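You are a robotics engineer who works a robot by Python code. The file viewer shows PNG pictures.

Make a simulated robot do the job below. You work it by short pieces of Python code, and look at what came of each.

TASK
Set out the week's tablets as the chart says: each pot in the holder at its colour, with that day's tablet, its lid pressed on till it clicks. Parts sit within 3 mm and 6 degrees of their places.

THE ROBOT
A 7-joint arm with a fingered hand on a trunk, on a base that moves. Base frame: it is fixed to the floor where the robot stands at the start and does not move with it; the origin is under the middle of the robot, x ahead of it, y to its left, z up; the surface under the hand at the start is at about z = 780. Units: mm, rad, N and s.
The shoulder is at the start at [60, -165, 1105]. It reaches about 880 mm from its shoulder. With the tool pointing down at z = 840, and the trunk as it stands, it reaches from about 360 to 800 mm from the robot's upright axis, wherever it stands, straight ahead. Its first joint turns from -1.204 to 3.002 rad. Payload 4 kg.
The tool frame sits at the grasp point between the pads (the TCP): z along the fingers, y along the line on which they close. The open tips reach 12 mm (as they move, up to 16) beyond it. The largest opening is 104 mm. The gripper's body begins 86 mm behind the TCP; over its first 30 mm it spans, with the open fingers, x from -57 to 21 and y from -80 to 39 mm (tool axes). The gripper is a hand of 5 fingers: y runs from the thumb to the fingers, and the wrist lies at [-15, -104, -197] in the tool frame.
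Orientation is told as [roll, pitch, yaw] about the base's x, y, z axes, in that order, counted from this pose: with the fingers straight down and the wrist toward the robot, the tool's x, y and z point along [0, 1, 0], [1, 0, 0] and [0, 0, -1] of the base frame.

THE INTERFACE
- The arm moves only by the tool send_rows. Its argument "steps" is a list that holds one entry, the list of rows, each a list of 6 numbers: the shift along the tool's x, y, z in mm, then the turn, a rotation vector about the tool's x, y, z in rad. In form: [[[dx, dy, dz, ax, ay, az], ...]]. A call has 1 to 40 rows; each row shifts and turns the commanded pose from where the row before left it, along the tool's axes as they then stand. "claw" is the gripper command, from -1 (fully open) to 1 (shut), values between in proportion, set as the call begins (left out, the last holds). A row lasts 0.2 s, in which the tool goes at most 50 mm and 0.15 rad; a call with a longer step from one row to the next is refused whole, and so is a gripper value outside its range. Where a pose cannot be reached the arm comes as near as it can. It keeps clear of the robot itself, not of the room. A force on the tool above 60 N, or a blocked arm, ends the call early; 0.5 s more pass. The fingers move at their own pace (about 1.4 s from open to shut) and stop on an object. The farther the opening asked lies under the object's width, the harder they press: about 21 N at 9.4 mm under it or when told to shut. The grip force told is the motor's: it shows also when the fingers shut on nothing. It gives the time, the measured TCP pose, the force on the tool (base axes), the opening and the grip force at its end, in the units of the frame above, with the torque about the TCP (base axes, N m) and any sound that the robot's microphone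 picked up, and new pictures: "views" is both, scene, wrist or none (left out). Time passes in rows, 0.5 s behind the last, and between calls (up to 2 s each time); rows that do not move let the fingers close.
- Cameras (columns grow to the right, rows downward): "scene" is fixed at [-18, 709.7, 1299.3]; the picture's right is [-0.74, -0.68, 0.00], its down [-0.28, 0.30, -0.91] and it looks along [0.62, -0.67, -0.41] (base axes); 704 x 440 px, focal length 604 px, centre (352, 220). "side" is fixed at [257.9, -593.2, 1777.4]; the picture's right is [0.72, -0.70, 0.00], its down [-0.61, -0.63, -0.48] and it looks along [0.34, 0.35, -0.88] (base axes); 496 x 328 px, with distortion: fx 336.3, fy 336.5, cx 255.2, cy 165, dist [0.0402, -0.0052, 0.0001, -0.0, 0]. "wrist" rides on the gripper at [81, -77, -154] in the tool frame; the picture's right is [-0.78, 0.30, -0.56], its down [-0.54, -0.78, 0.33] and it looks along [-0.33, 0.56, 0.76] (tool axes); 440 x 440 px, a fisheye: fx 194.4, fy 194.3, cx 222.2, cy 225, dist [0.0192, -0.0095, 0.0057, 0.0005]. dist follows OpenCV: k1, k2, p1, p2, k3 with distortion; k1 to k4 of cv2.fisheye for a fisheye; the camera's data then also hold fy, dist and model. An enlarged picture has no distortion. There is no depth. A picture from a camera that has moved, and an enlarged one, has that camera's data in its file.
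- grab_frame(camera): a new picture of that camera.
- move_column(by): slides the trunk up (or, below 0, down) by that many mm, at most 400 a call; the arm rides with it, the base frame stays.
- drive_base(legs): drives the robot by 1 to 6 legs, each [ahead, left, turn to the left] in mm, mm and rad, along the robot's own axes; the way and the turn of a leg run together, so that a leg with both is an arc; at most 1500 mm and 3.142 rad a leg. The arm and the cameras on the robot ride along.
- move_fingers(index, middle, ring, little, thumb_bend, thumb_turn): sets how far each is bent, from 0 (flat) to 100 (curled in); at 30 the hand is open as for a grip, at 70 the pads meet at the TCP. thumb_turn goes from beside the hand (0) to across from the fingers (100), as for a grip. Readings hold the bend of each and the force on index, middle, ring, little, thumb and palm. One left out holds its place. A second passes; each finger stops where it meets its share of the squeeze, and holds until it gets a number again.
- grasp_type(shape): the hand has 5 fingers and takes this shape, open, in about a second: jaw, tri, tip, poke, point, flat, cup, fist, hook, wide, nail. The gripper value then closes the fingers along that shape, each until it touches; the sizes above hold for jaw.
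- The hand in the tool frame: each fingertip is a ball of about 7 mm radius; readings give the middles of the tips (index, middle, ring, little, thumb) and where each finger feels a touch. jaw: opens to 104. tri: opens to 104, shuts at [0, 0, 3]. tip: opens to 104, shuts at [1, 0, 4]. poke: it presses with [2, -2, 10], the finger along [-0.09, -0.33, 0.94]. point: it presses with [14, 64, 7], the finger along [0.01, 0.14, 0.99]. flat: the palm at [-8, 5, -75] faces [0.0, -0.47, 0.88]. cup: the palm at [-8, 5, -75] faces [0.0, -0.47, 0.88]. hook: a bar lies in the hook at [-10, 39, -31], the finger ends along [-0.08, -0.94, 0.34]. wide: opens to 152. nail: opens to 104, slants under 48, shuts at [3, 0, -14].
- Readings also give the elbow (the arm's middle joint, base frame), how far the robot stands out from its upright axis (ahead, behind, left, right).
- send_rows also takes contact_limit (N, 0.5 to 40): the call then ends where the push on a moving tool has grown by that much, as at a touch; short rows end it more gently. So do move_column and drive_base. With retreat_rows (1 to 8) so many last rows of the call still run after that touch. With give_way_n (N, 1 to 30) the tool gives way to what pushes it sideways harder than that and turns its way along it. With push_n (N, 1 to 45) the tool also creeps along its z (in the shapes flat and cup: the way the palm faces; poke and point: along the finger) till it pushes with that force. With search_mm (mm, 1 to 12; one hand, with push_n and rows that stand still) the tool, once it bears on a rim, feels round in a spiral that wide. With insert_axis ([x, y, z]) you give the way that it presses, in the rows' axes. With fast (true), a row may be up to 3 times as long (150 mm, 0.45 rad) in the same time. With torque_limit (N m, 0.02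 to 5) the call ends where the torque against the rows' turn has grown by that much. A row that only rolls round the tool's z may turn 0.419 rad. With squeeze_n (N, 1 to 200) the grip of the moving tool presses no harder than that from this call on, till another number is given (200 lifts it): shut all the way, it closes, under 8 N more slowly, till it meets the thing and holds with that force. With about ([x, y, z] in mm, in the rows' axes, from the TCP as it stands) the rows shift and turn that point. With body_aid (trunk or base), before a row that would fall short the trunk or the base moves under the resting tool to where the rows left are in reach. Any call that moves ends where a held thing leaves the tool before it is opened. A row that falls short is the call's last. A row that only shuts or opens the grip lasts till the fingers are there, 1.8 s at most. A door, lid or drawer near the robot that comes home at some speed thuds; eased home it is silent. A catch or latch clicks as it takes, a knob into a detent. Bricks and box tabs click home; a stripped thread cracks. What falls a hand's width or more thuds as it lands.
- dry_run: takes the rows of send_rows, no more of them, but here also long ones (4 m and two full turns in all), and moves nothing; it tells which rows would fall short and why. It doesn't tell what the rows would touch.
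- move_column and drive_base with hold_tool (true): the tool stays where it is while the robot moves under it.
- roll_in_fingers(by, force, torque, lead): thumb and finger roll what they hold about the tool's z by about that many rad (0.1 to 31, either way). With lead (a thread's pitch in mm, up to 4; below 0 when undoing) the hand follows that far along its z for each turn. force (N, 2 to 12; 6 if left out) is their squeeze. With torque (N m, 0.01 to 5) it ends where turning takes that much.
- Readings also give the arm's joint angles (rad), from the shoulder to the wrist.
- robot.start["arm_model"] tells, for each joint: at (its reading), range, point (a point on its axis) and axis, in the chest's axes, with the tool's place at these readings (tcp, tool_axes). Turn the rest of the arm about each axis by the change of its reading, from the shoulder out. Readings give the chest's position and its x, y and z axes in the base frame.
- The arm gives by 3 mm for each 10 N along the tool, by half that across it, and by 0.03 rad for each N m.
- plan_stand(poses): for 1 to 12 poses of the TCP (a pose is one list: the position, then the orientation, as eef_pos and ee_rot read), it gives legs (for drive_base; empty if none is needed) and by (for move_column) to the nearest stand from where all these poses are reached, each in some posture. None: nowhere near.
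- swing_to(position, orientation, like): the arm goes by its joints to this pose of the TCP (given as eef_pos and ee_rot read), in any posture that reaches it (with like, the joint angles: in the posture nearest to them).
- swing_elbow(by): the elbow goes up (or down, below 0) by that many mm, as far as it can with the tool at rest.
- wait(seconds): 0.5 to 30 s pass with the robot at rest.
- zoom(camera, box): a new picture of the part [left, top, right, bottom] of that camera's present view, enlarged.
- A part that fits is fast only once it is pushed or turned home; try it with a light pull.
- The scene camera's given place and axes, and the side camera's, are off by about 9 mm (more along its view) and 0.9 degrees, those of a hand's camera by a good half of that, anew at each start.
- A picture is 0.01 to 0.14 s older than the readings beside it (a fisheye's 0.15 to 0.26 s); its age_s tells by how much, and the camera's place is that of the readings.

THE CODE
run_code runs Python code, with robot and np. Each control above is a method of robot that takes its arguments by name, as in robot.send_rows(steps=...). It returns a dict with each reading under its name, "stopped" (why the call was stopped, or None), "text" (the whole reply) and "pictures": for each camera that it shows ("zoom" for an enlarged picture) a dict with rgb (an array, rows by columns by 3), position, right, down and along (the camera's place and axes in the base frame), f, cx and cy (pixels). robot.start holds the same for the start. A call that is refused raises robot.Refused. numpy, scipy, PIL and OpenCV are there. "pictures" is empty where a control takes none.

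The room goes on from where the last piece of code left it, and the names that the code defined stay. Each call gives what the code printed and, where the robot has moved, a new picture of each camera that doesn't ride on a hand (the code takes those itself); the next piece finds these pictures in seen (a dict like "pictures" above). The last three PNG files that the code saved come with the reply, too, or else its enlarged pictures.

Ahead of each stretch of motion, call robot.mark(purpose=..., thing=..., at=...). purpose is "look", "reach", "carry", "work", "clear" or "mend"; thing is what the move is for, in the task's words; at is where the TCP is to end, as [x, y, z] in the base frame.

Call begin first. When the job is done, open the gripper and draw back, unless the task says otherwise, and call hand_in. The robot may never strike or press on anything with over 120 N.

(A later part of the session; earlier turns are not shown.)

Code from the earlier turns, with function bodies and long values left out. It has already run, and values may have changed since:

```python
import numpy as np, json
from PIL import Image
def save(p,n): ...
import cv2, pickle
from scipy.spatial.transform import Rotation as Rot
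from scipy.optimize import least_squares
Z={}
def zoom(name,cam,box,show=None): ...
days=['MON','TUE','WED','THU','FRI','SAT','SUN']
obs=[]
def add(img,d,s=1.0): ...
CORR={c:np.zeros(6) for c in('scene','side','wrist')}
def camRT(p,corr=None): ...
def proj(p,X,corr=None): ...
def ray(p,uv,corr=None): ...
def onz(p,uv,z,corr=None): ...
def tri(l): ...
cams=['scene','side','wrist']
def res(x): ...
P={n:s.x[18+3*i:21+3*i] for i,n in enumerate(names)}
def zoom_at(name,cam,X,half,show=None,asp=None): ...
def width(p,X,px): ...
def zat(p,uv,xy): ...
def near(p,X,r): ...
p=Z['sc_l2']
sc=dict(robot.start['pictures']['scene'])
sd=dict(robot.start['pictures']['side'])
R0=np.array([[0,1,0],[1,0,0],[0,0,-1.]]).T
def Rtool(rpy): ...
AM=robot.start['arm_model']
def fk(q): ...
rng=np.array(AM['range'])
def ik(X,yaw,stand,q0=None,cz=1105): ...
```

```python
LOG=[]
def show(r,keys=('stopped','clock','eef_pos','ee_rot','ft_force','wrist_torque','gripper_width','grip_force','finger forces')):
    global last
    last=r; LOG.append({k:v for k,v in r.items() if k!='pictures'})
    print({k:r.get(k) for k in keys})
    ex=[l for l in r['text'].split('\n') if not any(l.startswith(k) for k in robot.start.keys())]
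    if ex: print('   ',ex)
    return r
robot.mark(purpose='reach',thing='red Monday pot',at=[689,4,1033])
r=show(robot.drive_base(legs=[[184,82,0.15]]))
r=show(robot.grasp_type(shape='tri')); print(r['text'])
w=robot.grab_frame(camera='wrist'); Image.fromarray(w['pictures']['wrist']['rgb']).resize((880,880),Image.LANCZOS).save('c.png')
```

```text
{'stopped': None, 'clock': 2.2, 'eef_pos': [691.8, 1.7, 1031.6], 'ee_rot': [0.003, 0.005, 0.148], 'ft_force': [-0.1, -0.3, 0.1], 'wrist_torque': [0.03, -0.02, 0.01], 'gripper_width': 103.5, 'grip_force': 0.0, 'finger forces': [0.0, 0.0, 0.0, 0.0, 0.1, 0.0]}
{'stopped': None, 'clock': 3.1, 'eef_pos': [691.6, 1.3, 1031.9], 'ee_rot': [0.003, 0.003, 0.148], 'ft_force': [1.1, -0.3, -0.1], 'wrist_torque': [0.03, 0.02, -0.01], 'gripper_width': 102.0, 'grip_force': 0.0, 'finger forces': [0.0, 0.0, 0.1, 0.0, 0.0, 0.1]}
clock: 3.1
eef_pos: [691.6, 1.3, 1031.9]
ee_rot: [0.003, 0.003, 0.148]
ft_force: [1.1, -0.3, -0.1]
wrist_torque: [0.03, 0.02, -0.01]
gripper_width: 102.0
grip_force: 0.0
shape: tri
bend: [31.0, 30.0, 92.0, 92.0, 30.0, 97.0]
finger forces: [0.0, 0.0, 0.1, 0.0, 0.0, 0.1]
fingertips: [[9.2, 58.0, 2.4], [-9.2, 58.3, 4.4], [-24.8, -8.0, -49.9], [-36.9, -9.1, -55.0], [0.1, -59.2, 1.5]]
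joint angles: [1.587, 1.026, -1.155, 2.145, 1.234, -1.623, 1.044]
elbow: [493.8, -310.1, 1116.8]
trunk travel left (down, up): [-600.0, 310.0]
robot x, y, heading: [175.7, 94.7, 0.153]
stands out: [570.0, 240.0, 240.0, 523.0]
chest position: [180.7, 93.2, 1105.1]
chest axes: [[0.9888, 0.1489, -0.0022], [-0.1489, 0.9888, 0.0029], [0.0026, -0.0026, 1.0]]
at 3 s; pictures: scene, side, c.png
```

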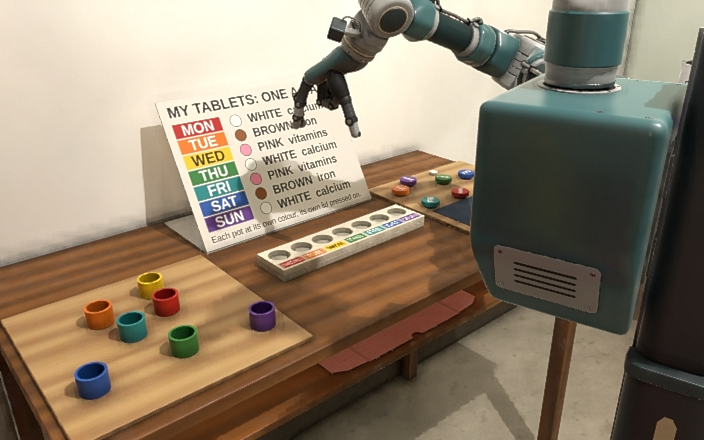

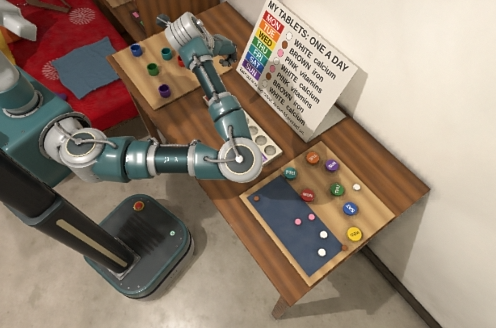

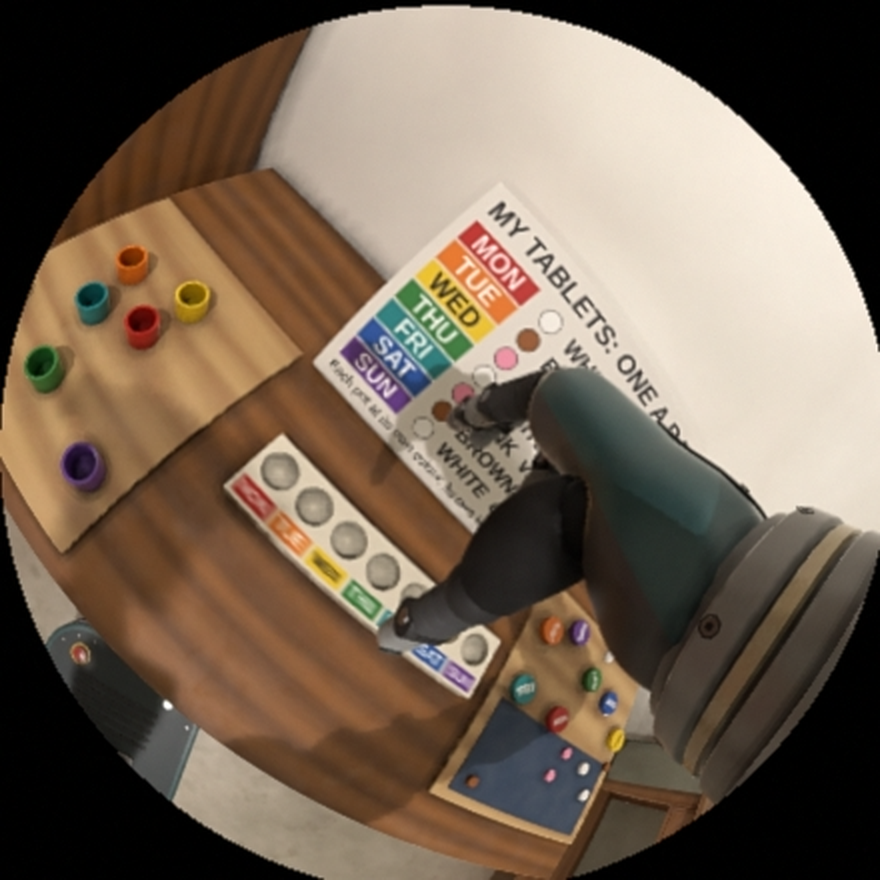

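```python
from scipy.ndimage import map_coordinates, gaussian_filter
W0=robot.start['pictures']['wrist']
def basepic(cam):
    p=robot.grab_frame(camera=cam)['pictures'][cam]; p['cam']=cam; return p
def projraw(p,X):
    R,t=camRT(p); q=(np.asarray(X,float)-t)@R
    if p.get('model')=='fisheye':
        rr=np.hypot(q[...,0],q[...,1]); th=np.arctan2(rr,q[...,2]); k=p['dist']
        td=th*(1+k[0]*th**2+k[1]*th**4+k[2]*th**6+k[3]*th**8)
        return np.stack([p['f']*td*q[...,0]/rr+p['cx'],p['f']*td*q[...,1]/rr+p['cy']],-1)
    x=q[...,0]/q[...,2];y=q[...,1]/q[...,2]; g=1
    if 'dist' in p: r2=x*x+y*y; g=1+p['dist'][0]*r2+p['dist'][1]*r2*r2
    return np.stack([p['f']*x*g+p['cx'],p['f']*y*g+p['cy']],-1)
POSEID=[0]
def zoomX(name,cam,Xs,pad=30,show=None,bp=None):
    bp=bp or basepic(cam); Xs=np.atleast_2d(Xs)
    pts=np.concatenate([Xs+pad*np.array(d) for d in[(1,0,0),(-1,0,0),(0,1,0),(0,-1,0),(.7,.7,0),(-.7,.7,0),(.7,-.7,0),(-.7,-.7,0),(0,0,.5),(0,0,-.8)]])
    uv=projraw(bp,pts); H,W=bp['rgb'].shape[:2]
    lo=np.clip(uv.min(0),0,[W-8,H-8]); hi=np.clip(uv.max(0),8,[W,H])
    p=zoom(name,cam,[lo[0],lo[1],np.ceil(hi[0]),np.ceil(hi[1])],show)
    p['pose']=tuple(np.round(p['position'],1)) if cam=='wrist' else None
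    return p
def circ(C,r,th): return np.asarray(C)+r*np.stack([np.cos(th),np.sin(th),0*th],-1)
def edges(p,C,r,arc='all',wmm=2.0,n=48,sign=0,thr=4):
    R,t=camRT(p); a0=np.arctan2(t[1]-C[1],t[0]-C[0])
    th={'all':np.linspace(0,2*np.pi,n,endpoint=False),'near':a0+np.linspace(-1.25,1.25,n//2),'far':a0+np.pi+np.linspace(-1.4,1.4,n//2)}[arc]
    uv=proj(p,circ(C,r,th)); tg=proj(p,circ(C,r,th+.01))-uv; tg/=np.linalg.norm(tg,axis=1)[:,None]
    nn=np.stack([tg[:,1],-tg[:,0]],1); out=proj(p,circ(C,r+1,th))-uv; sc=(out*nn).sum(1); nn*=np.sign(sc)[:,None]; sc=abs(sc)
    if 'blur' not in p: p['blur']=gaussian_filter(p['rgb'].astype(float),(0.8,0.8,0))
    im=p['blur'];H,W=im.shape[:2]; E=[]
    for i in range(len(th)):
        w=max(2.0,wmm*sc[i]); s=np.arange(-w,w+.01,.25); q=uv[i]+s[:,None]*nn[i]
        if q.min()<2 or q[:,0].max()>W-2 or q[:,1].max()>H-2: continue
        pr=sum(np.stack([map_coordinates(im[...,c],[q[:,1]+o*tg[i,1]-.5,q[:,0]+o*tg[i,0]-.5],order=1) for c in range(3)],1) for o in(-1,0,1))/3
        g=np.gradient(pr,.25,axis=0); g=gaussian_filter(g,(2,0))
        m=np.linalg.norm(g,axis=1) if sign==0 else sign*g.sum(1)/1.73
        j=m.argmax()
        if j<2 or j>len(s)-3 or m[j]<thr: continue
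        d=0.5*(m[j-1]-m[j+1])/(m[j-1]-2*m[j]+m[j+1]-1e-9)
        E.append((th[i],*(uv[i]+(s[j]+.25*d)*nn[i]),*nn[i],sc[i]))
    return np.array(E).reshape(-1,6)
def fitc(p,C,r,arc='all',sign=0,w0=4,free_r=False):
    C=np.array(C,float)
    for w in(w0,w0*.6,1.5,1.0):
        E=edges(p,C,r,arc,w,sign=sign)
        if len(E)<8: return C,r,E,9
        f=lambda x:((proj(p,circ([x[0],x[1],C[2]],x[2] if free_r else r,E[:,0]))-E[:,1:3])*E[:,3:5]).sum(1)/E[:,5]
        s=least_squares(f,[C[0],C[1],r],loss='cauchy',f_scale=.3); C[:2]=s.x[:2]
        if free_r: r=s.x[2]
    return C,r,E[abs(s.fun)<.6],np.median(abs(s.fun))
def overlay(p,circs,fn,pts=None,k=2):
    im=cv2.resize(p['rgb'],None,fx=k,fy=k,interpolation=cv2.INTER_CUBIC).copy()
    for C,r in circs:
        uv=proj(p,circ(C,r,np.linspace(0,2*np.pi,60)))*k-.5
        for q in uv: cv2.circle(im,(int(q[0]*16),int(q[1]*16)),14,(0,255,255),-1,cv2.LINE_AA,4)
    if pts is not None:
        for q in pts: cv2.circle(im,(int((q[0]*k-.5)*16),int((q[1]*k-.5)*16)),20,(255,0,255),-1,cv2.LINE_AA,4)
    if fn: Image.fromarray(im).save(fn)
    return im
bp=basepic('wrist')
p=zoomX('w1_h','wrist',[P['hMON'],P['hTHU']],30,bp=bp)
cs=[]
for d in days[:4]:
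    C,r,E,e=fitc(p,P['h'+d],21,sign=1,free_r=True); print(d,C-P['h'+d],r,len(E),e); cs.append((C,r))
overlay(p,cs,'a.png')
p=zoomX('w1_p','wrist',[P['pMON'],P['pWED'],P['pFRI'],P['pTUE']],30,bp=bp); cs=[]
for d in ['MON','WED','FRI','TUE']:
    C,r,E,e=fitc(p,P['p'+d],16.5,sign=1,free_r=True); print(d,C-P['p'+d],r,len(E),e); cs.append((C,r))
overlay(p,cs,'b.png')
p=Z['sc_pots']; cs=[]
for d in days:
    C,r,E,e=fitc(p,P['p'+d],16.5,sign=1,free_r=True,w0=2); print(d,C-P['p'+d],r,len(E),e); cs.append((C,r))
overlay(p,cs,'c.png')
```

```text
MON [ 1.876 -0.004  0.   ] 20.61707228058498 48 0.07656108497891448
TUE [1.858 0.136 0.   ] 20.633942502211085 48 0.06554746666987893
WED [1.75  0.142 0.   ] 20.658760671019646 47 0.06374256550159335
THU [1.647 0.185 0.   ] 20.656916530038597 48 0.07536977369719083
MON [1.781 0.109 0.   ] 16.22521329907096 48 0.03274102605515077
WED [ 3.01  -0.223  0.   ] 16.245876730481584 48 0.04024599399215199
FRI [ 1.942 -0.046  0.   ] 16.24012929325656 48 0.041201432719137454
TUE [2.293 0.23  0.   ] 16.252057290029406 48 0.027101024842015292
MON [-0.029  0.226  0.   ] 16.12955395431159 48 0.04673405495206084
TUE [0.42  0.452 0.   ] 16.209485711346392 48 0.037486525204957384
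WED [ 1.316 -0.32   0.   ] 16.167990073006123 48 0.040104233188156424
THU [ 0.546 -0.46   0.   ] 16.219551878692656 48 0.0329997372453391
FRI [-0.004  0.321  0.   ] 16.197442919566143 48 0.030827694227688454
SAT [-0.147  0.181  0.   ] 16.243779917836275 48 0.02626354775296942
SUN [-0.453  0.713  0.   ] 16.151905495081195 48 0.0345721337161974
at 3 s; pictures: a.png, b.png, c.png
```

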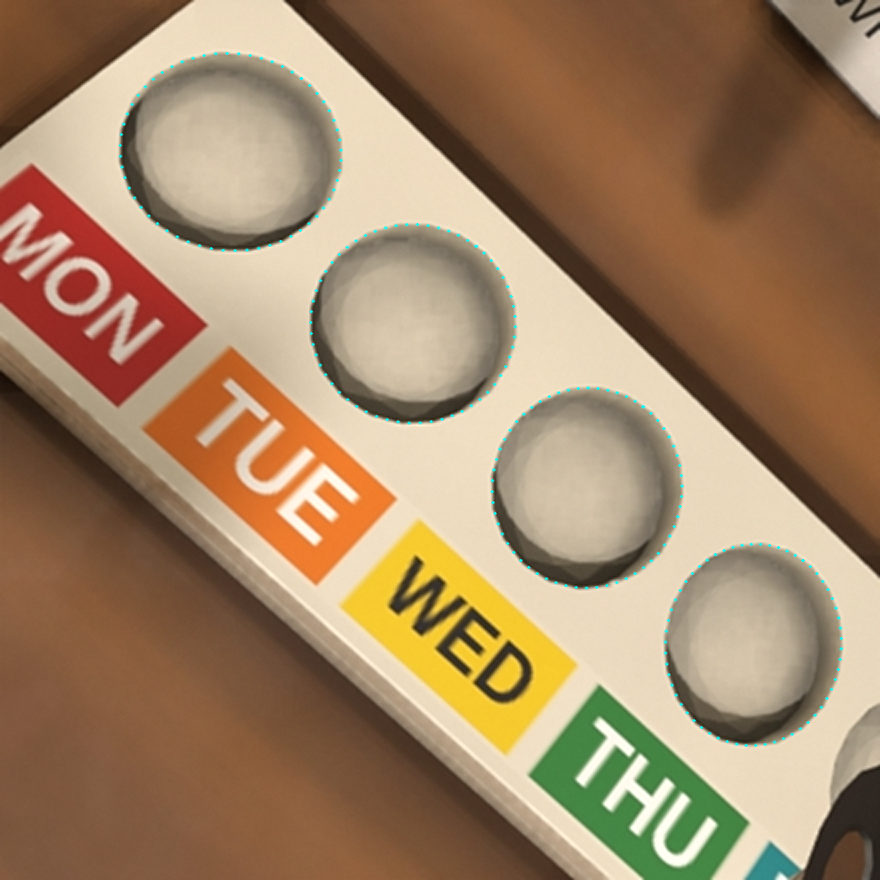

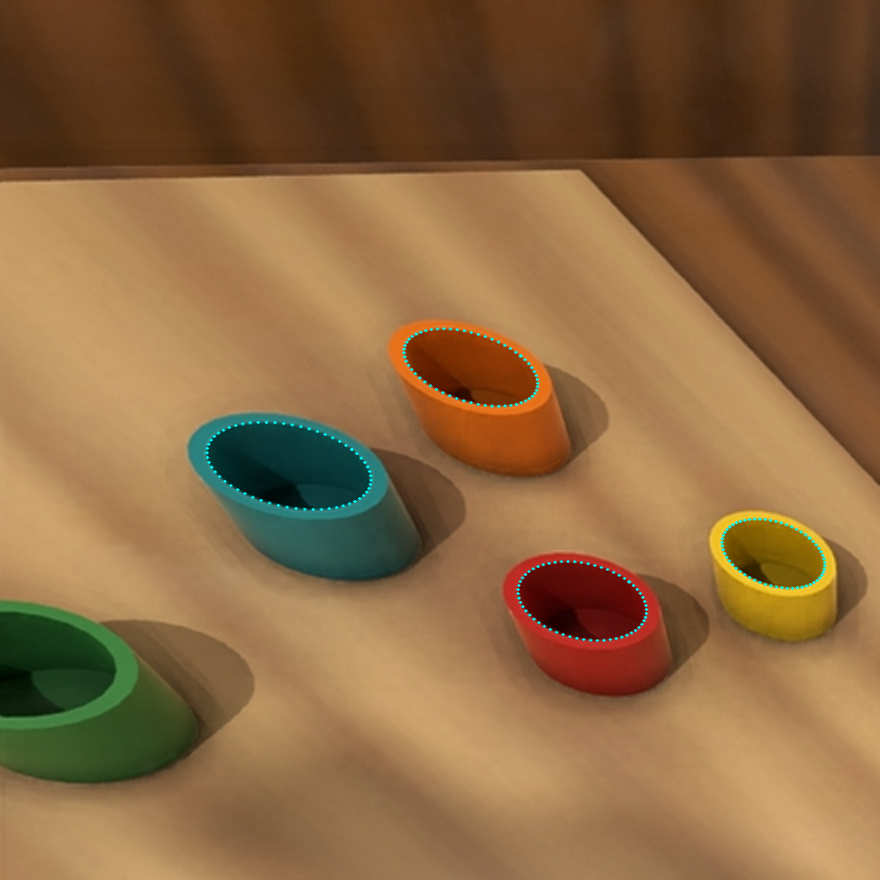

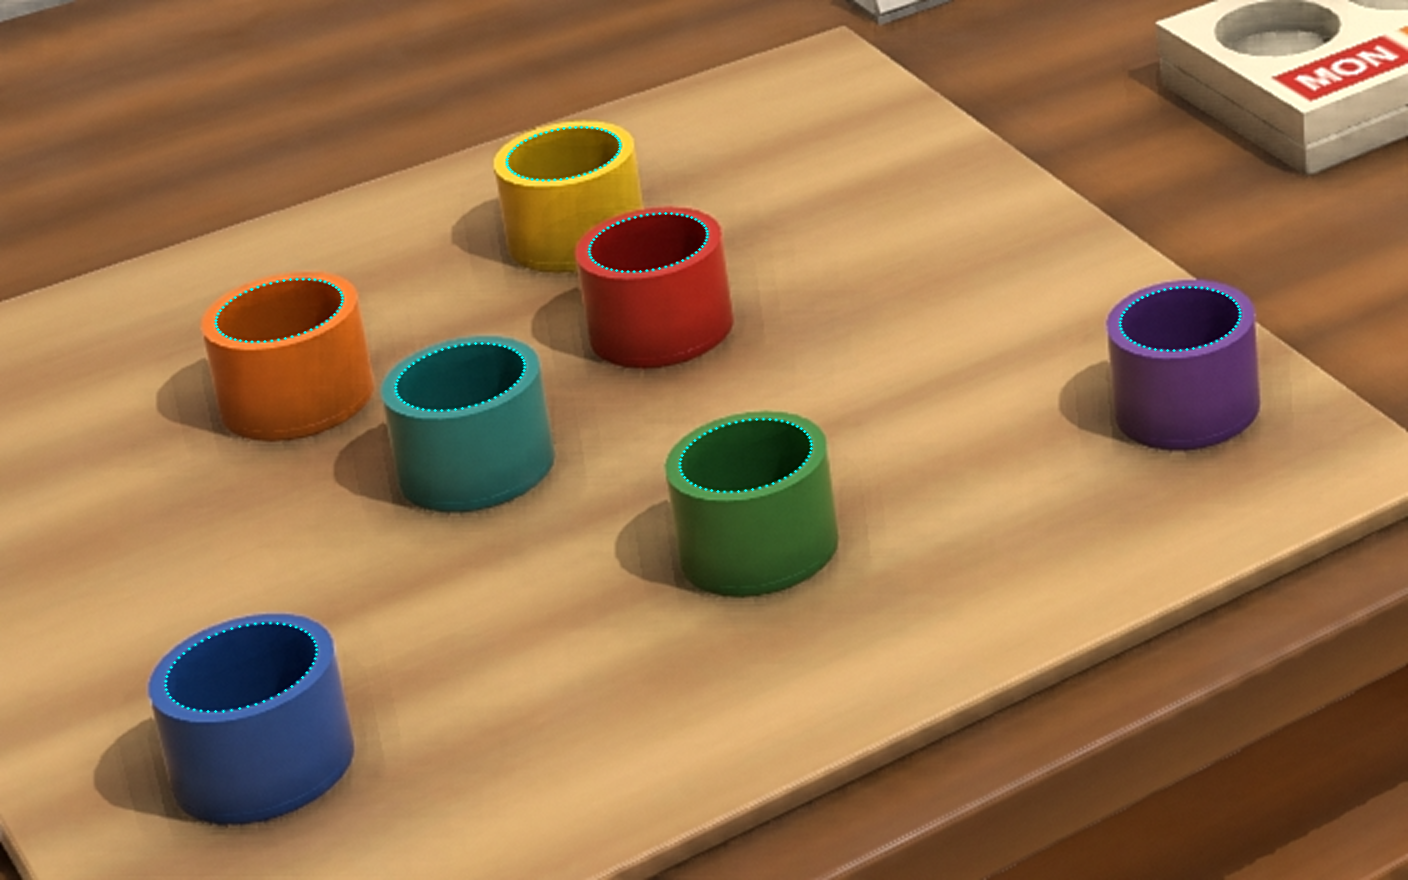

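```python
RAD={'p':16.2,'h':20.65}
DIM={'l':(20.4,9.0),'tW':(11,6.5),'tP':(9.4,6.5),'tB':(8.2,7.0)}
def dim(n): return DIM['l'] if n[0]=='l' else DIM[n[:2]]
def fitcyl(p,C,r,h,w0=3,free_r=False,fil=0.5):
    C=np.array(C,float)
    for w in(w0,w0*.6,1.2,1.0):
        E1=edges(p,C-[0,0,fil],r,'far',w); E2=edges(p,C-[0,0,h-fil*.5],r,'near',w)
        E=np.r_[E1,E2]; dz=np.r_[[fil]*len(E1),[h-fil*.5]*len(E2)]
        if len(E)<12: return C,r,E,9
        def f(x):
            X=circ([x[0],x[1],C[2]],x[2] if free_r else r,E[:,0]); X[:,2]-=dz
            return ((proj(p,X)-E[:,1:3])*E[:,3:5]).sum(1)/E[:,5]
        s=least_squares(f,[C[0],C[1],r],loss='cauchy',f_scale=.25); C[:2]=s.x[:2]
        if free_r: r=s.x[2]
    return C,r,E[abs(s.fun)<.6],np.median(abs(s.fun))
OBS=[]
def measure(img,ns,w0=3,keep=True,fn=None,minE=30,quiet=False):
    p=Z[img]; cs=[]; out={}; pts=[]
    for n in ns:
        if n[0] in 'phq': C,r,E,e=fitc(p,P[n],RAD['h' if n[0]=='h' else 'p'],sign=1,free_r=True,w0=w0)
        else: C,r,E,e=fitcyl(p,P[n],*dim(n),w0=w0,free_r=True)
        ok=len(E)>=minE and e<.25
        if not quiet: print(img,n,(C-P[n])[:2].round(2),round(r,2),len(E),round(e,2),'' if ok else 'BAD')
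        cs.append((C,r)); pts+=list(E[:,1:3])
        if ok:
            out[n]=C
            R,t=camRT(p); dep=(C-t)@R[:,2]
            if keep: OBS.append(dict(img=img,n=n,uv=proj(p,C),ang=r/dep,sig=(0.1 if n[0] in 'phq' else 0.3)))
    if fn: overlay(p,cs,fn,pts)
    return out
Z['w_holder']['pose']='start'
H_=['h'+d for d in days];P_=['p'+d for d in days];L_=['l'+d for d in days];T_=['tW1','tW2','tW3','tP1','tP2','tB1','tB2']
measure('sc_pots',P_,2);measure('side_pots',P_,2);measure('sc_holder',H_,2);measure('side_holder',H_,2);measure('w_holder',H_,2)
measure('w1_h',H_[:4]);measure('w1_p',['pMON','pWED','pFRI','pTUE'],4)
zoomX('w1_p2','wrist',[P['pSUN']],30,bp=bp);measure('w1_p2',['pSUN'],4)
zoomX('w1_h2','wrist',[P['hSUN']],30,bp=bp);measure('w1_h2',['hSUN'],4)
zoomX('w1_l','wrist',[P['lTUE'],P['lSUN'],P['lFRI'],P['lMON'],P['lTHU']],25,bp=bp);measure('w1_l',['lTUE','lSUN','lFRI','lMON','lTHU'],4,fn='a.png')
measure('sc_lids',L_+T_,2,fn='b.png')
bs=basepic('side')
zoomX('sd_l1','side',[P[n] for n in['lTUE','lSUN','lFRI','lMON','lTHU','tW1']],25,bp=bs); measure('sd_l1',['lTUE','lSUN','lFRI','lMON','lTHU','tW1'],2)
zoomX('sd_l2','side',[P[n] for n in['lSAT','lWED','tB2','tW2','tW3','tP1','tP2']],25,bp=bs); measure('sd_l2',['lSAT','lWED','tB2','tW2','tW3','tP1','tP2'],2,fn='c.png')
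zoomX('sd_l3','side',[P['tB1']],40,bp=bs); measure('sd_l3',['tB1'],2)
```

```text
sc_pots pMON [-0.03  0.23] 16.13 48 0.05 
sc_pots pTUE [0.42 0.45] 16.21 48 0.04 
sc_pots pWED [ 1.32 -0.32] 16.17 48 0.04 
sc_pots pTHU [ 0.55 -0.46] 16.22 48 0.03 
sc_pots pFRI [-0.    0.32] 16.2 48 0.03 
sc_pots pSAT [-0.15  0.18] 16.24 48 0.03 
sc_pots pSUN [-0.45  0.71] 16.15 48 0.03 
side_pots pMON [-1.08 -0.26] 16.11 40 0.05 
side_pots pTUE [-0.97 -0.27] 16.09 48 0.06 
side_pots pWED [-0.03 -0.67] 16.14 48 0.04 
side_pots pTHU [-0.42 -0.6 ] 16.19 44 0.04 
side_pots pFRI [-1.13 -0.31] 16.14 48 0.04 
side_pots pSAT [-1.24 -0.82] 16.07 48 0.04 
side_pots pSUN [-0.92  0.17] 16.11 48 0.04 
sc_holder hMON [ 0.12 -0.37] 20.57 48 0.06 
sc_holder hTUE [ 0.17 -0.28] 20.55 48 0.06 
sc_holder hWED [ 0.25 -0.41] 20.56 48 0.06 
sc_holder hTHU [ 0.28 -0.37] 20.54 48 0.08 
sc_holder hFRI [ 0.23 -0.57] 20.57 48 0.08 
sc_holder hSAT [ 0.29 -0.37] 20.53 47 0.08 
sc_holder hSUN [ 0.23 -0.41] 20.54 48 0.09 
side_holder hMON [-0.55 -0.82] 20.57 48 0.07 
side_holder hTUE [-0.38 -0.69] 20.6 48 0.05 
side_holder hWED [-0.26 -0.61] 20.59 48 0.05 
side_holder hTHU [-0.13 -0.57] 20.58 48 0.05 
side_holder hFRI [-0.11 -0.61] 20.59 48 0.06 
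side_holder hSAT [ 0.03 -0.29] 20.58 48 0.08 
side_holder hSUN [ 0.07 -0.32] 20.59 46 0.06 
w_holder hMON [ 0.64 -0.65] 20.64 48 0.08 
w_holder hTUE [ 0.6  -0.62] 20.65 48 0.09 
w_holder hWED [ 0.52 -0.71] 20.66 48 0.07 
w_holder hTHU [ 0.4 -0.8] 20.65 48 0.07 
w_holder hFRI [ 0.25 -0.95] 20.64 48 0.06 
w_holder hSAT [ 0.22 -0.7 ] 20.63 48 0.05 
w_holder hSUN [ 0.11 -0.83] 20.58 48 0.1 
w1_h hMON [ 1.88 -0.  ] 20.62 48 0.08 
w1_h hTUE [1.86 0.14] 20.63 48 0.07 
w1_h hWED [1.75 0.14] 20.66 47 0.06 
w1_h hTHU [1.65 0.18] 20.66 48 0.08 
w1_p pMON [1.78 0.11] 16.23 48 0.03 
w1_p pWED [ 3.01 -0.22] 16.25 48 0.04 
w1_p pFRI [ 1.94 -0.05] 16.24 48 0.04 
w1_p pTUE [2.29 0.23] 16.25 48 0.03 
w1_p2 pSUN [1.91 0.81] 16.27 48 0.03 
w1_h2 hSUN [1.17 0.43] 20.73 48 0.07 
w1_l lTUE [ 1.61 -2.06] 20.88 48 0.21 
w1_l lSUN [ 0.85 -2.45] 20.83 45 0.22 
w1_l lFRI [ 0.68 -0.51] 20.65 48 0.15 
w1_l lMON [ 0.43 -1.2 ] 20.72 43 0.2 
w1_l lTHU [ 0.84 -2.25] 20.89 42 0.23 
sc_lids lMON [ 0.68 -2.08] 20.58 31 0.41 BAD
sc_lids lTUE [ 0.77 -1.17] 20.01 27 0.13 BAD
sc_lids lWED [-0.01 -1.32] 20.32 27 0.38 BAD
sc_lids lTHU [ 0.92 -1.52] 20.28 25 0.22 BAD
sc_lids lFRI [ 0.56 -1.23] 20.2 31 0.26 BAD
sc_lids lSAT [-0.   -0.56] 19.91 29 0.19 BAD
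sc_lids lSUN [ 0.81 -0.43] 20.52 17 0.22 BAD
sc_lids tW1 [ 1.15 -0.56] 13.29 22 0.23 BAD
sc_lids tW2 [ 0.73 -3.01] 11.19 34 0.29 BAD
sc_lids tW3 [ 0.2  -2.35] 10.79 31 0.38 BAD
sc_lids tP1 [ 0.71 -3.16] 9.32 34 0.16 
sc_lids tP2 [ 0.87 -2.4 ] 9.15 40 0.23 
sc_lids tB1 [-0.95  0.48] 8.26 22 0.18 BAD
sc_lids tB2 [-0.68  0.7 ] 8.01 19 0.24 BAD
sd_l1 lTUE [0.47 0.2 ] 20.49 48 0.06 
sd_l1 lSUN [-0.1   0.43] 20.37 45 0.05 
sd_l1 lFRI [0.04 0.57] 20.4 48 0.07 
sd_l1 lMON [0.3  0.14] 20.5 45 0.12 
sd_l1 lTHU [0.47 0.44] 20.47 41 0.09 
sd_l1 tW1 [0.65 0.15] 10.19 41 0.08 
sd_l2 lSAT [-0.42  0.98] 20.51 43 0.07 
sd_l2 lWED [-0.23  0.15] 20.37 48 0.06 
sd_l2 tB2 [-0.35  0.04] 7.71 38 0.15 
sd_l2 tW2 [ 0.11 -0.57] 10.36 39 0.05 
sd_l2 tW3 [-0.27 -0.05] 10.21 31 0.06 
sd_l2 tP1 [0.33 0.94] 7.99 42 0.18 
sd_l2 tP2 [ 0.08 -0.3 ] 8.82 36 0.04 
sd_l3 tB1 [-0.18  0.73] 8.05 45 0.07
at 3 s; pictures: a.png, b.png, c.png
```

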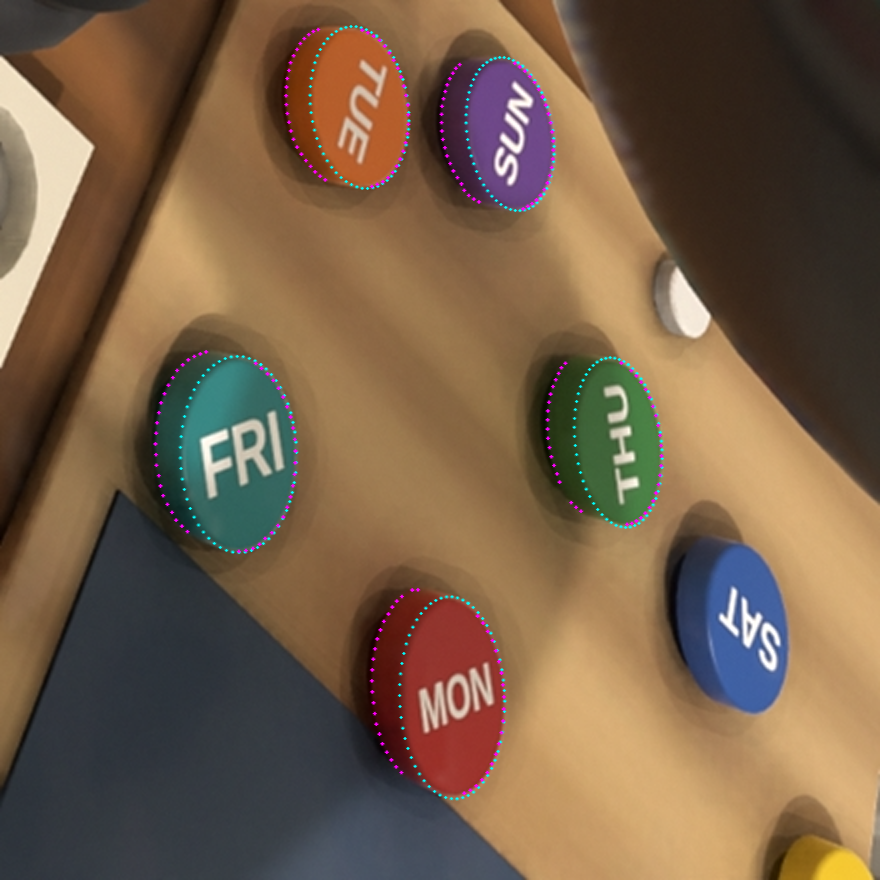

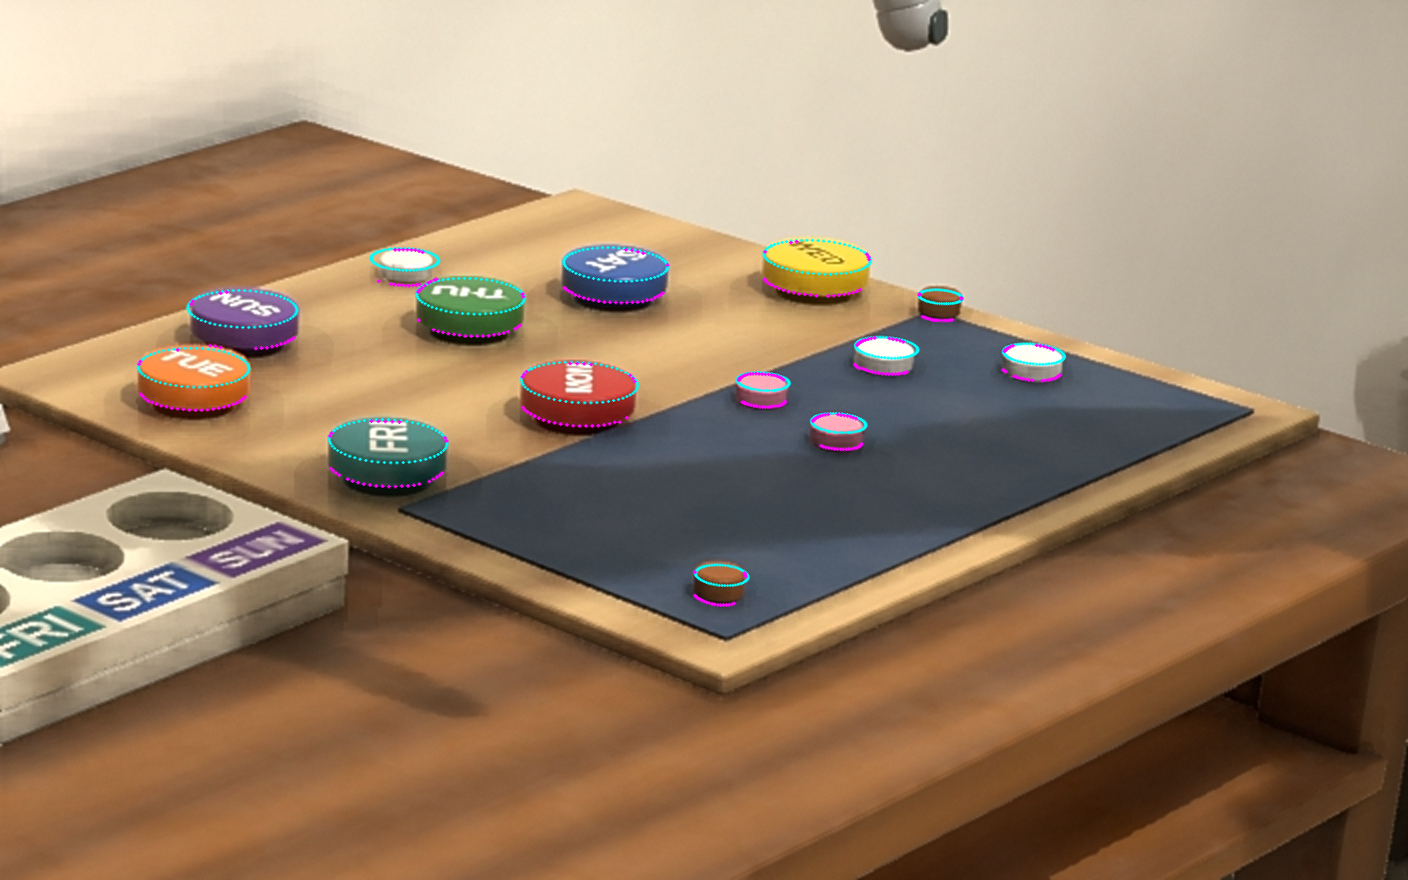

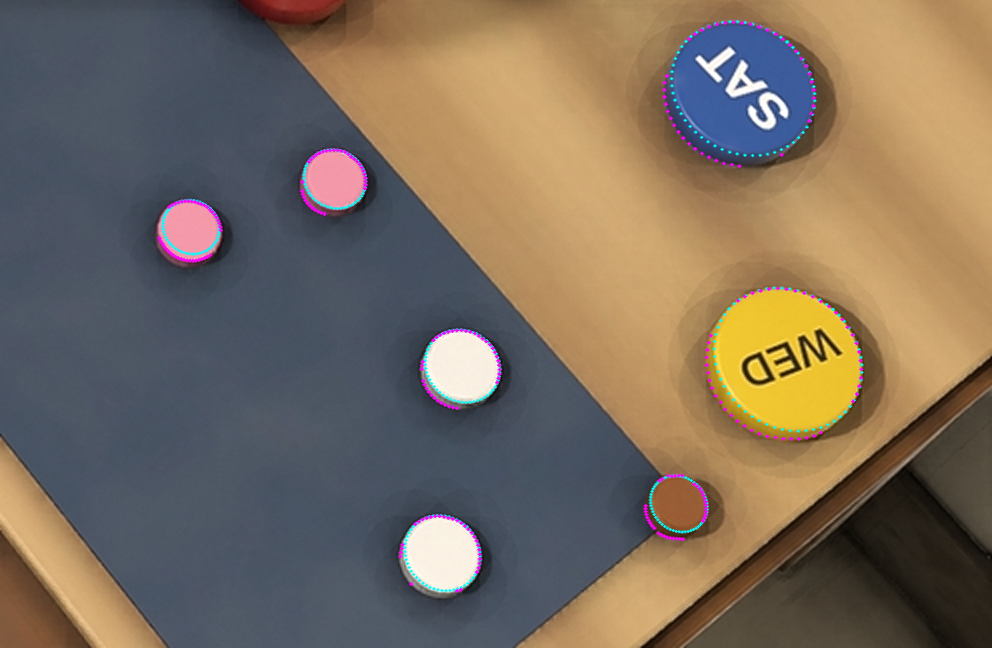

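```python
POSE={}
def camRT(p,corr=None,pose=None):
    c=(corr or CORR)[p['cam']]
    if '_R' not in p:
        R=np.array([p['right'],p['down'],p['along']]).T
        u,s,vt=np.linalg.svd(R); p['_R']=u@vt
    R=p['_R']; t=np.array(p['position'])+R@c[:3]; R=R@Rot.from_rotvec(c[3:]).as_matrix()
    if pose is not None and p.get('pose') in pose:
        e=pose[p['pose']]; R=Rot.from_rotvec(e[3:]).as_matrix()@R; t=t+e[:3]
    return R,t
EXTRA=[]
def BA(verbose=True,sp=0.35,sr=0.0015):
    ns=sorted({o['n'] for o in OBS}); poses=sorted({Z[o['img']].get('pose') for o in OBS}-{None},key=str)
    imgs=sorted({o['img'] for o in OBS}); by={im:[o for o in OBS if o['img']==im] for im in imgs}
    k0=18;k1=k0+6*len(poses);k2=k1+3*len(ns)
    def unpack(x): return {c:x[6*i:6*i+6] for i,c in enumerate(cams)},{q:x[k0+6*i:k0+6*i+6] for i,q in enumerate(poses)},{n:x[k1+3*i:k1+3*i+3] for i,n in enumerate(ns)}
    def f(x):
        corr,pose,Q=unpack(x); r=[]
        for im in imgs:
            p=Z[im]; R,t=camRT(p,corr,pose); O=by[im]
            q=(np.array([Q[o['n']] for o in O])-t)@R; uv=np.array([o['uv'] for o in O]); sg=np.array([o['sig'] for o in O])
            d=np.c_[(uv[:,0]-p['cx'])/p['f'],(uv[:,1]-p['cy'])/p['f'],np.ones(len(O))]; d/=np.linalg.norm(d,axis=1)[:,None]
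            r.append((np.cross(q,d)/sg[:,None]).ravel())
            r.append(np.array([(o['ang']*q[i,2]-x[k2+(o['n'][0]=='h')])/0.08 for i,o in enumerate(O) if o['n'][0] in 'phq']))
        for c in cams:
            k=0.55 if c=='wrist' else 1
            r.append(corr[c][:3]/(np.array([4.5,4.5,7])*k)); r.append(corr[c][3:]/(0.009*k))
        for q in poses: k=3 if q=='start' else 1; r.append(pose[q]/np.array([sp]*3+[sr]*3)/k)
        for g in 'phlq':
            zz=np.array([Q[g+d][2] for d in days if g+d in Q])
            if len(zz): r.append((zz-zz.mean())/0.1)
        r.append(np.array([(Q[n][2]-Q['lMON'][2]+(7.5 if n=='tW1' else 5))/1.5 for n in ns if n[0]=='t']))
        for e in EXTRA: r.append(np.atleast_1d(e(corr,Q)))
        return np.concatenate(r)
    x0=np.concatenate([CORR[c] for c in cams]+[POSE.get(q,np.zeros(6)) for q in poses]+[P[n] for n in ns]+[[RAD['p'],RAD['h']]])
    s=least_squares(f,x0,loss='soft_l1',f_scale=2,x_scale=np.r_[([1]*3+[.002]*3)*(3+len(poses)),[1]*(3*len(ns)+2)],max_nfev=30)
    corr,pose,Q=unpack(s.x); CORR.update(corr);POSE.update(pose)
    sd=np.sqrt(np.diag(np.linalg.pinv(s.jac.T@s.jac)))
    if verbose:
        print('cost',round(s.cost,1),len(s.fun),'radii',s.x[k2:])
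        for c in cams: print(c,CORR[c][:3].round(2),(CORR[c][3:]*1e3).round(1))
        print('wrist sd',sd[12:15].round(2),(sd[15:18]*1e3).round(1))
        for q in poses: print(q,pose[q][:3].round(2),(pose[q][3:]*1e3).round(1))
        if verbose>1:
            for i,n in enumerate(ns): print(n,Q[n].round(2),(Q[n]-P[n]).round(1),sd[k1+3*i:k1+3*i+3].round(1))
    P.update(Q); RAD['p'],RAD['h']=s.x[k2:]
OBS[:]=[o for o in OBS if not(o['img']=='sc_lids')]
for im,n,uv in obs:
    if im=='sc_lids': OBS.append(dict(img=im,n=n,uv=uv,ang=0,sig=1.0))
BA(2)
for im,n in[('sc_p1','pSUN'),('w1_p2','pSUN'),('sc_pots','pTHU'),('w1_p','pMON')]:
    p=Z[im]; C,r,E,e=fitc(p,P[n],16.2,sign=1,free_r=True,w0=2)
    E=edges(p,C,20,'far',1.5); ro=np.median([np.linalg.norm(onz(p,u,C[2])-C) for u in E[:,1:3]])
    E=edges(p,C-[0,0,29.5],ro,'near',3); hh=[]
    for e in E:
        X=circ(C,ro,e[0:1])[0]; hh.append(C[2]-zat(p,e[1:3],X))
    print(im,r,ro,np.median(hh))
```

```text
cost 25.4 337 radii [16.235 20.665]
scene [-2.51  0.85 -7.65] [ 7.9 -1.6  6.9]
side [-2.19  1.11  1.28] [-5.5  7.1 -4.8]
wrist [0.95 0.28 0.76] [-3.6 -7.6 -5.7]
wrist sd [2.13 2.05 2.94] [2.4 2.1 2.6]
(np.float64(603.8), np.float64(70.5), np.float64(1187.2)) [-0.06 -0.06  0.06] [0.2 0.9 0.4]
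start [ 0.65  0.3  -0.53] [-2. -1. -0.]
hFRI [ 716.3  -114.21  805.14] [-0.1  0.9 -1.7] [2.8 2.5 3.2]
hMON [738.63  84.88 805.12] [-0.2  1.6 -1.8] [2.8 2.4 3.2]
hSAT [ 710.72 -163.95  805.14] [-0.1  1.  -1.7] [2.8 2.6 3.2]
hSUN [ 705.24 -213.7   805.12] [-0.1  0.8 -1.7] [2.8 2.7 3.2]
hTHU [721.91 -64.41 805.12] [-0.   1.2 -1.8] [2.8 2.5 3.2]
hTUE [733.07  35.13 805.12] [-0.1  1.5 -1.8] [2.8 2.4 3.2]
hWED [727.48 -14.64 805.12] [-0.1  1.3 -1.7] [2.8 2.4 3.2]
lFRI [ 692.24 -318.33  804.01] [-0.6  1.  -0.9] [2.9 2.9 3.2]
lMON [ 674.03 -409.86  803.99] [-0.5  0.3 -0.8] [3.  3.1 3.2]
lSAT [ 734.76 -529.51  803.99] [-1.2  1.  -0.7] [3.3 3.6 3.2]
lSUN [ 812.32 -393.63  804.01] [-0.6  0.6 -0.8] [3.3 3.2 3.2]
lTHU [ 756.05 -461.25  804.  ] [-0.2  0.5 -0.7] [3.2 3.4 3.2]
lTUE [ 787.76 -331.19  804.02] [ 0.   0.5 -0.9] [3.1 3.  3.2]
lWED [ 680.18 -588.25  803.99] [-1.1  0.  -0.8] [3.3 3.7 3.2]
pFRI [724.95 382.67 819.42] [-0.9  3.4 -1.5] [2.9 2.7 3.2]
pMON [749.11 311.23 819.4 ] [-0.7  3.  -1.5] [2.9 2.6 3.2]
pSAT [650.01 479.29 819.38] [-1.2  3.4 -1.4] [2.9 2.9 3.2]
pSUN [604.72 236.75 819.41] [-1.2  3.2 -1.6] [2.6 2.3 3.2]
pTHU [636.89 352.71 819.42] [-0.6  2.6 -1.3] [2.7 2.6 3.2]
pTUE [792.89 398.85 819.41] [-0.4  3.5 -1.5] [3.1 2.8 3.2]
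pWED [813.97 299.71 819.39] [ 0.6  2.5 -1.5] [3.1 2.7 3.2]
tB1 [ 551.59 -304.58  798.94] [-1.   1.4 -1.3] [2.7 2.8 3.3]
tB2 [ 628.45 -592.66  798.53] [-1.  -0.1 -1.5] [3.2 3.7 3.4]
tP1 [ 590.68 -446.22  798.44] [-0.6  1.1 -0.9] [3.  3.2 3.3]
tP2 [ 631.06 -465.13  798.43] [-0.5 -0.1 -1.6] [3.  3.3 3.3]
tW1 [ 811.76 -497.92  796.25] [ 0.5  0.2 -1.5] [3.4 3.5 3.4]
tW2 [ 615.47 -526.2   798.29] [-0.5 -0.5 -1.6] [3.1 3.5 3.3]
tW3 [ 571.54 -556.32  798.34] [-1.1 -0.1 -1.4] [3.1 3.5 3.3]
sc_p1 16.31104640557634 19.918345036739034 29.64782666919581
w1_p2 16.40172656756498 19.939592058549472 32.1384952036567
sc_pots 16.239058678701777 19.80742499534359 29.43082087164828
w1_p 16.3079228876379 19.85353699151741 29.435723931420625
at 3 s; pictures: none, as the robot has not moved
```

```python
def cur(): return np.array(last['eef_pos'],float),Rtool(last['ee_rot'])
def plan(wps,rpy=None,vmax=42,acc=14,blend=40,start=None,vend=0,rot_until=1.0):
    p0,Rs=start or cur(); pts=[p0]+[np.array(w,float) for w in wps]
    Re=Rs if rpy is None else Rtool(rpy if np.ndim(rpy) else [0,0,rpy])
    path=[pts[0]]
    for i in range(1,len(pts)-1):
        a,b,c=pts[i-1:i+2]; la=np.linalg.norm(b-a);lc=np.linalg.norm(c-b)
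        bl=blend[i-1] if np.ndim(blend) else blend
        ra=min(bl,la*(1 if i==1 else .5)*.999);rc=min(bl,lc*(1 if i==len(pts)-2 else .5)*.999)
        A=b+(a-b)/la*ra;C=b+(c-b)/lc*rc
        for t in np.linspace(0,1,25): path.append((1-t)**2*A+2*t*(1-t)*b+t*t*C)
    path.append(pts[-1]); path=np.array(path)
    s=np.r_[0,np.cumsum(np.linalg.norm(np.diff(path,axis=0),axis=1))]+1e-9*np.arange(len(path)); L=s[-1]
    rv=Rot.from_matrix(Rs.T@Re).as_rotvec(); ang=np.linalg.norm(rv)
    ss=np.linspace(0,L,400); v=np.minimum(vmax,np.minimum(np.sqrt(2*acc*ss+(acc*.3)**2),np.sqrt(2*acc*(L-ss)+max(vend,acc*.3)**2)))
    T=np.r_[0,np.cumsum(np.diff(ss)/((v[1:]+v[:-1])/2))]
    n=max(1,int(np.ceil(T[-1])),int(np.ceil(ang*1.5/0.13/rot_until)))
    rows=[];pp=p0;Rp=Rs
    for k in range(1,n+1):
        sk=np.interp(T[-1]*k/n,T,ss); q=np.array([np.interp(sk,s,path[:,j]) for j in range(3)])
        u=min(1,k/n/rot_until); u=u*u*(3-2*u); Rk=Rs@Rot.from_rotvec(rv*u).as_matrix()
        rows.append([*(Rp.T@(q-pp)),*Rot.from_matrix(Rp.T@Rk).as_rotvec()]); pp=q;Rp=Rk
    return [[round(float(x),5) for x in r] for r in rows]
def send(rows,**k): return show(robot.send_rows(steps=[rows],**k))
def claw(w): return float(np.clip(1-2*w/104,-1,1))
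tgt=P['pSUN']+[0,0,45]
rows=plan([tgt+[0,0,50],tgt],0.3,blend=80)
print(len(rows),robot.dry_run(steps=[rows])['text'])
robot.mark(purpose='reach',thing='purple Sunday pot',at=list(map(float,P['pSUN'])))
r=send(rows,claw=claw(57)); print(tgt,r['fingertips'],r['joint angles'],r['chest position'])
bp=basepic('wrist'); Image.fromarray(bp['rgb']).resize((880,880),Image.LANCZOS).save('c.png')
zoomX('w2_a','wrist',[P['pSUN']],35,bp=bp); measure('w2_a',['pSUN'],5,fn='a.png')
zoomX('sc2','scene',[P['pSUN'],P['pSUN']+[0,0,70]],50,show='b.png');
```

```text
10 every row is in reach
fingertips at the last pose, as now bent (base frame): [[656.0, 265.0, 862.0], [662.0, 248.0, 861.0], [603.0, 213.0, 915.0], [606.0, 201.0, 920.0], [547.0, 222.0, 863.0]]
{'stopped': None, 'clock': 6.2, 'eef_pos': [602.9, 237.7, 866.3], 'ee_rot': [-0.003, 0.003, 0.301], 'ft_force': [-0.5, -0.9, 0.2], 'wrist_torque': [0.0, 0.02, 0.03], 'gripper_width': 57.1, 'grip_force': 0.0, 'finger forces': [0.0, 0.0, 0.0, 0.1, 0.0, 0.0]}
    ["joints allow a turn about the tool's z of: [1.571, -4.189]"]
[604.722 236.746 864.412] [[10.0, 34.7, 4.0], [-8.9, 36.3, 4.2], [-25.5, -7.2, -56.3], [-35.5, -7.9, -61.8], [-0.8, -36.0, 3.3]] [1.361, 0.365, -1.513, 2.135, 0.747, -1.665, 1.543] [180.6, 94.3, 1105.6]
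w2_a pSUN [-0.31  0.62] 16.44 48 0.03
at 6 s; pictures: scene, side, c.png, a.png, b.png
```

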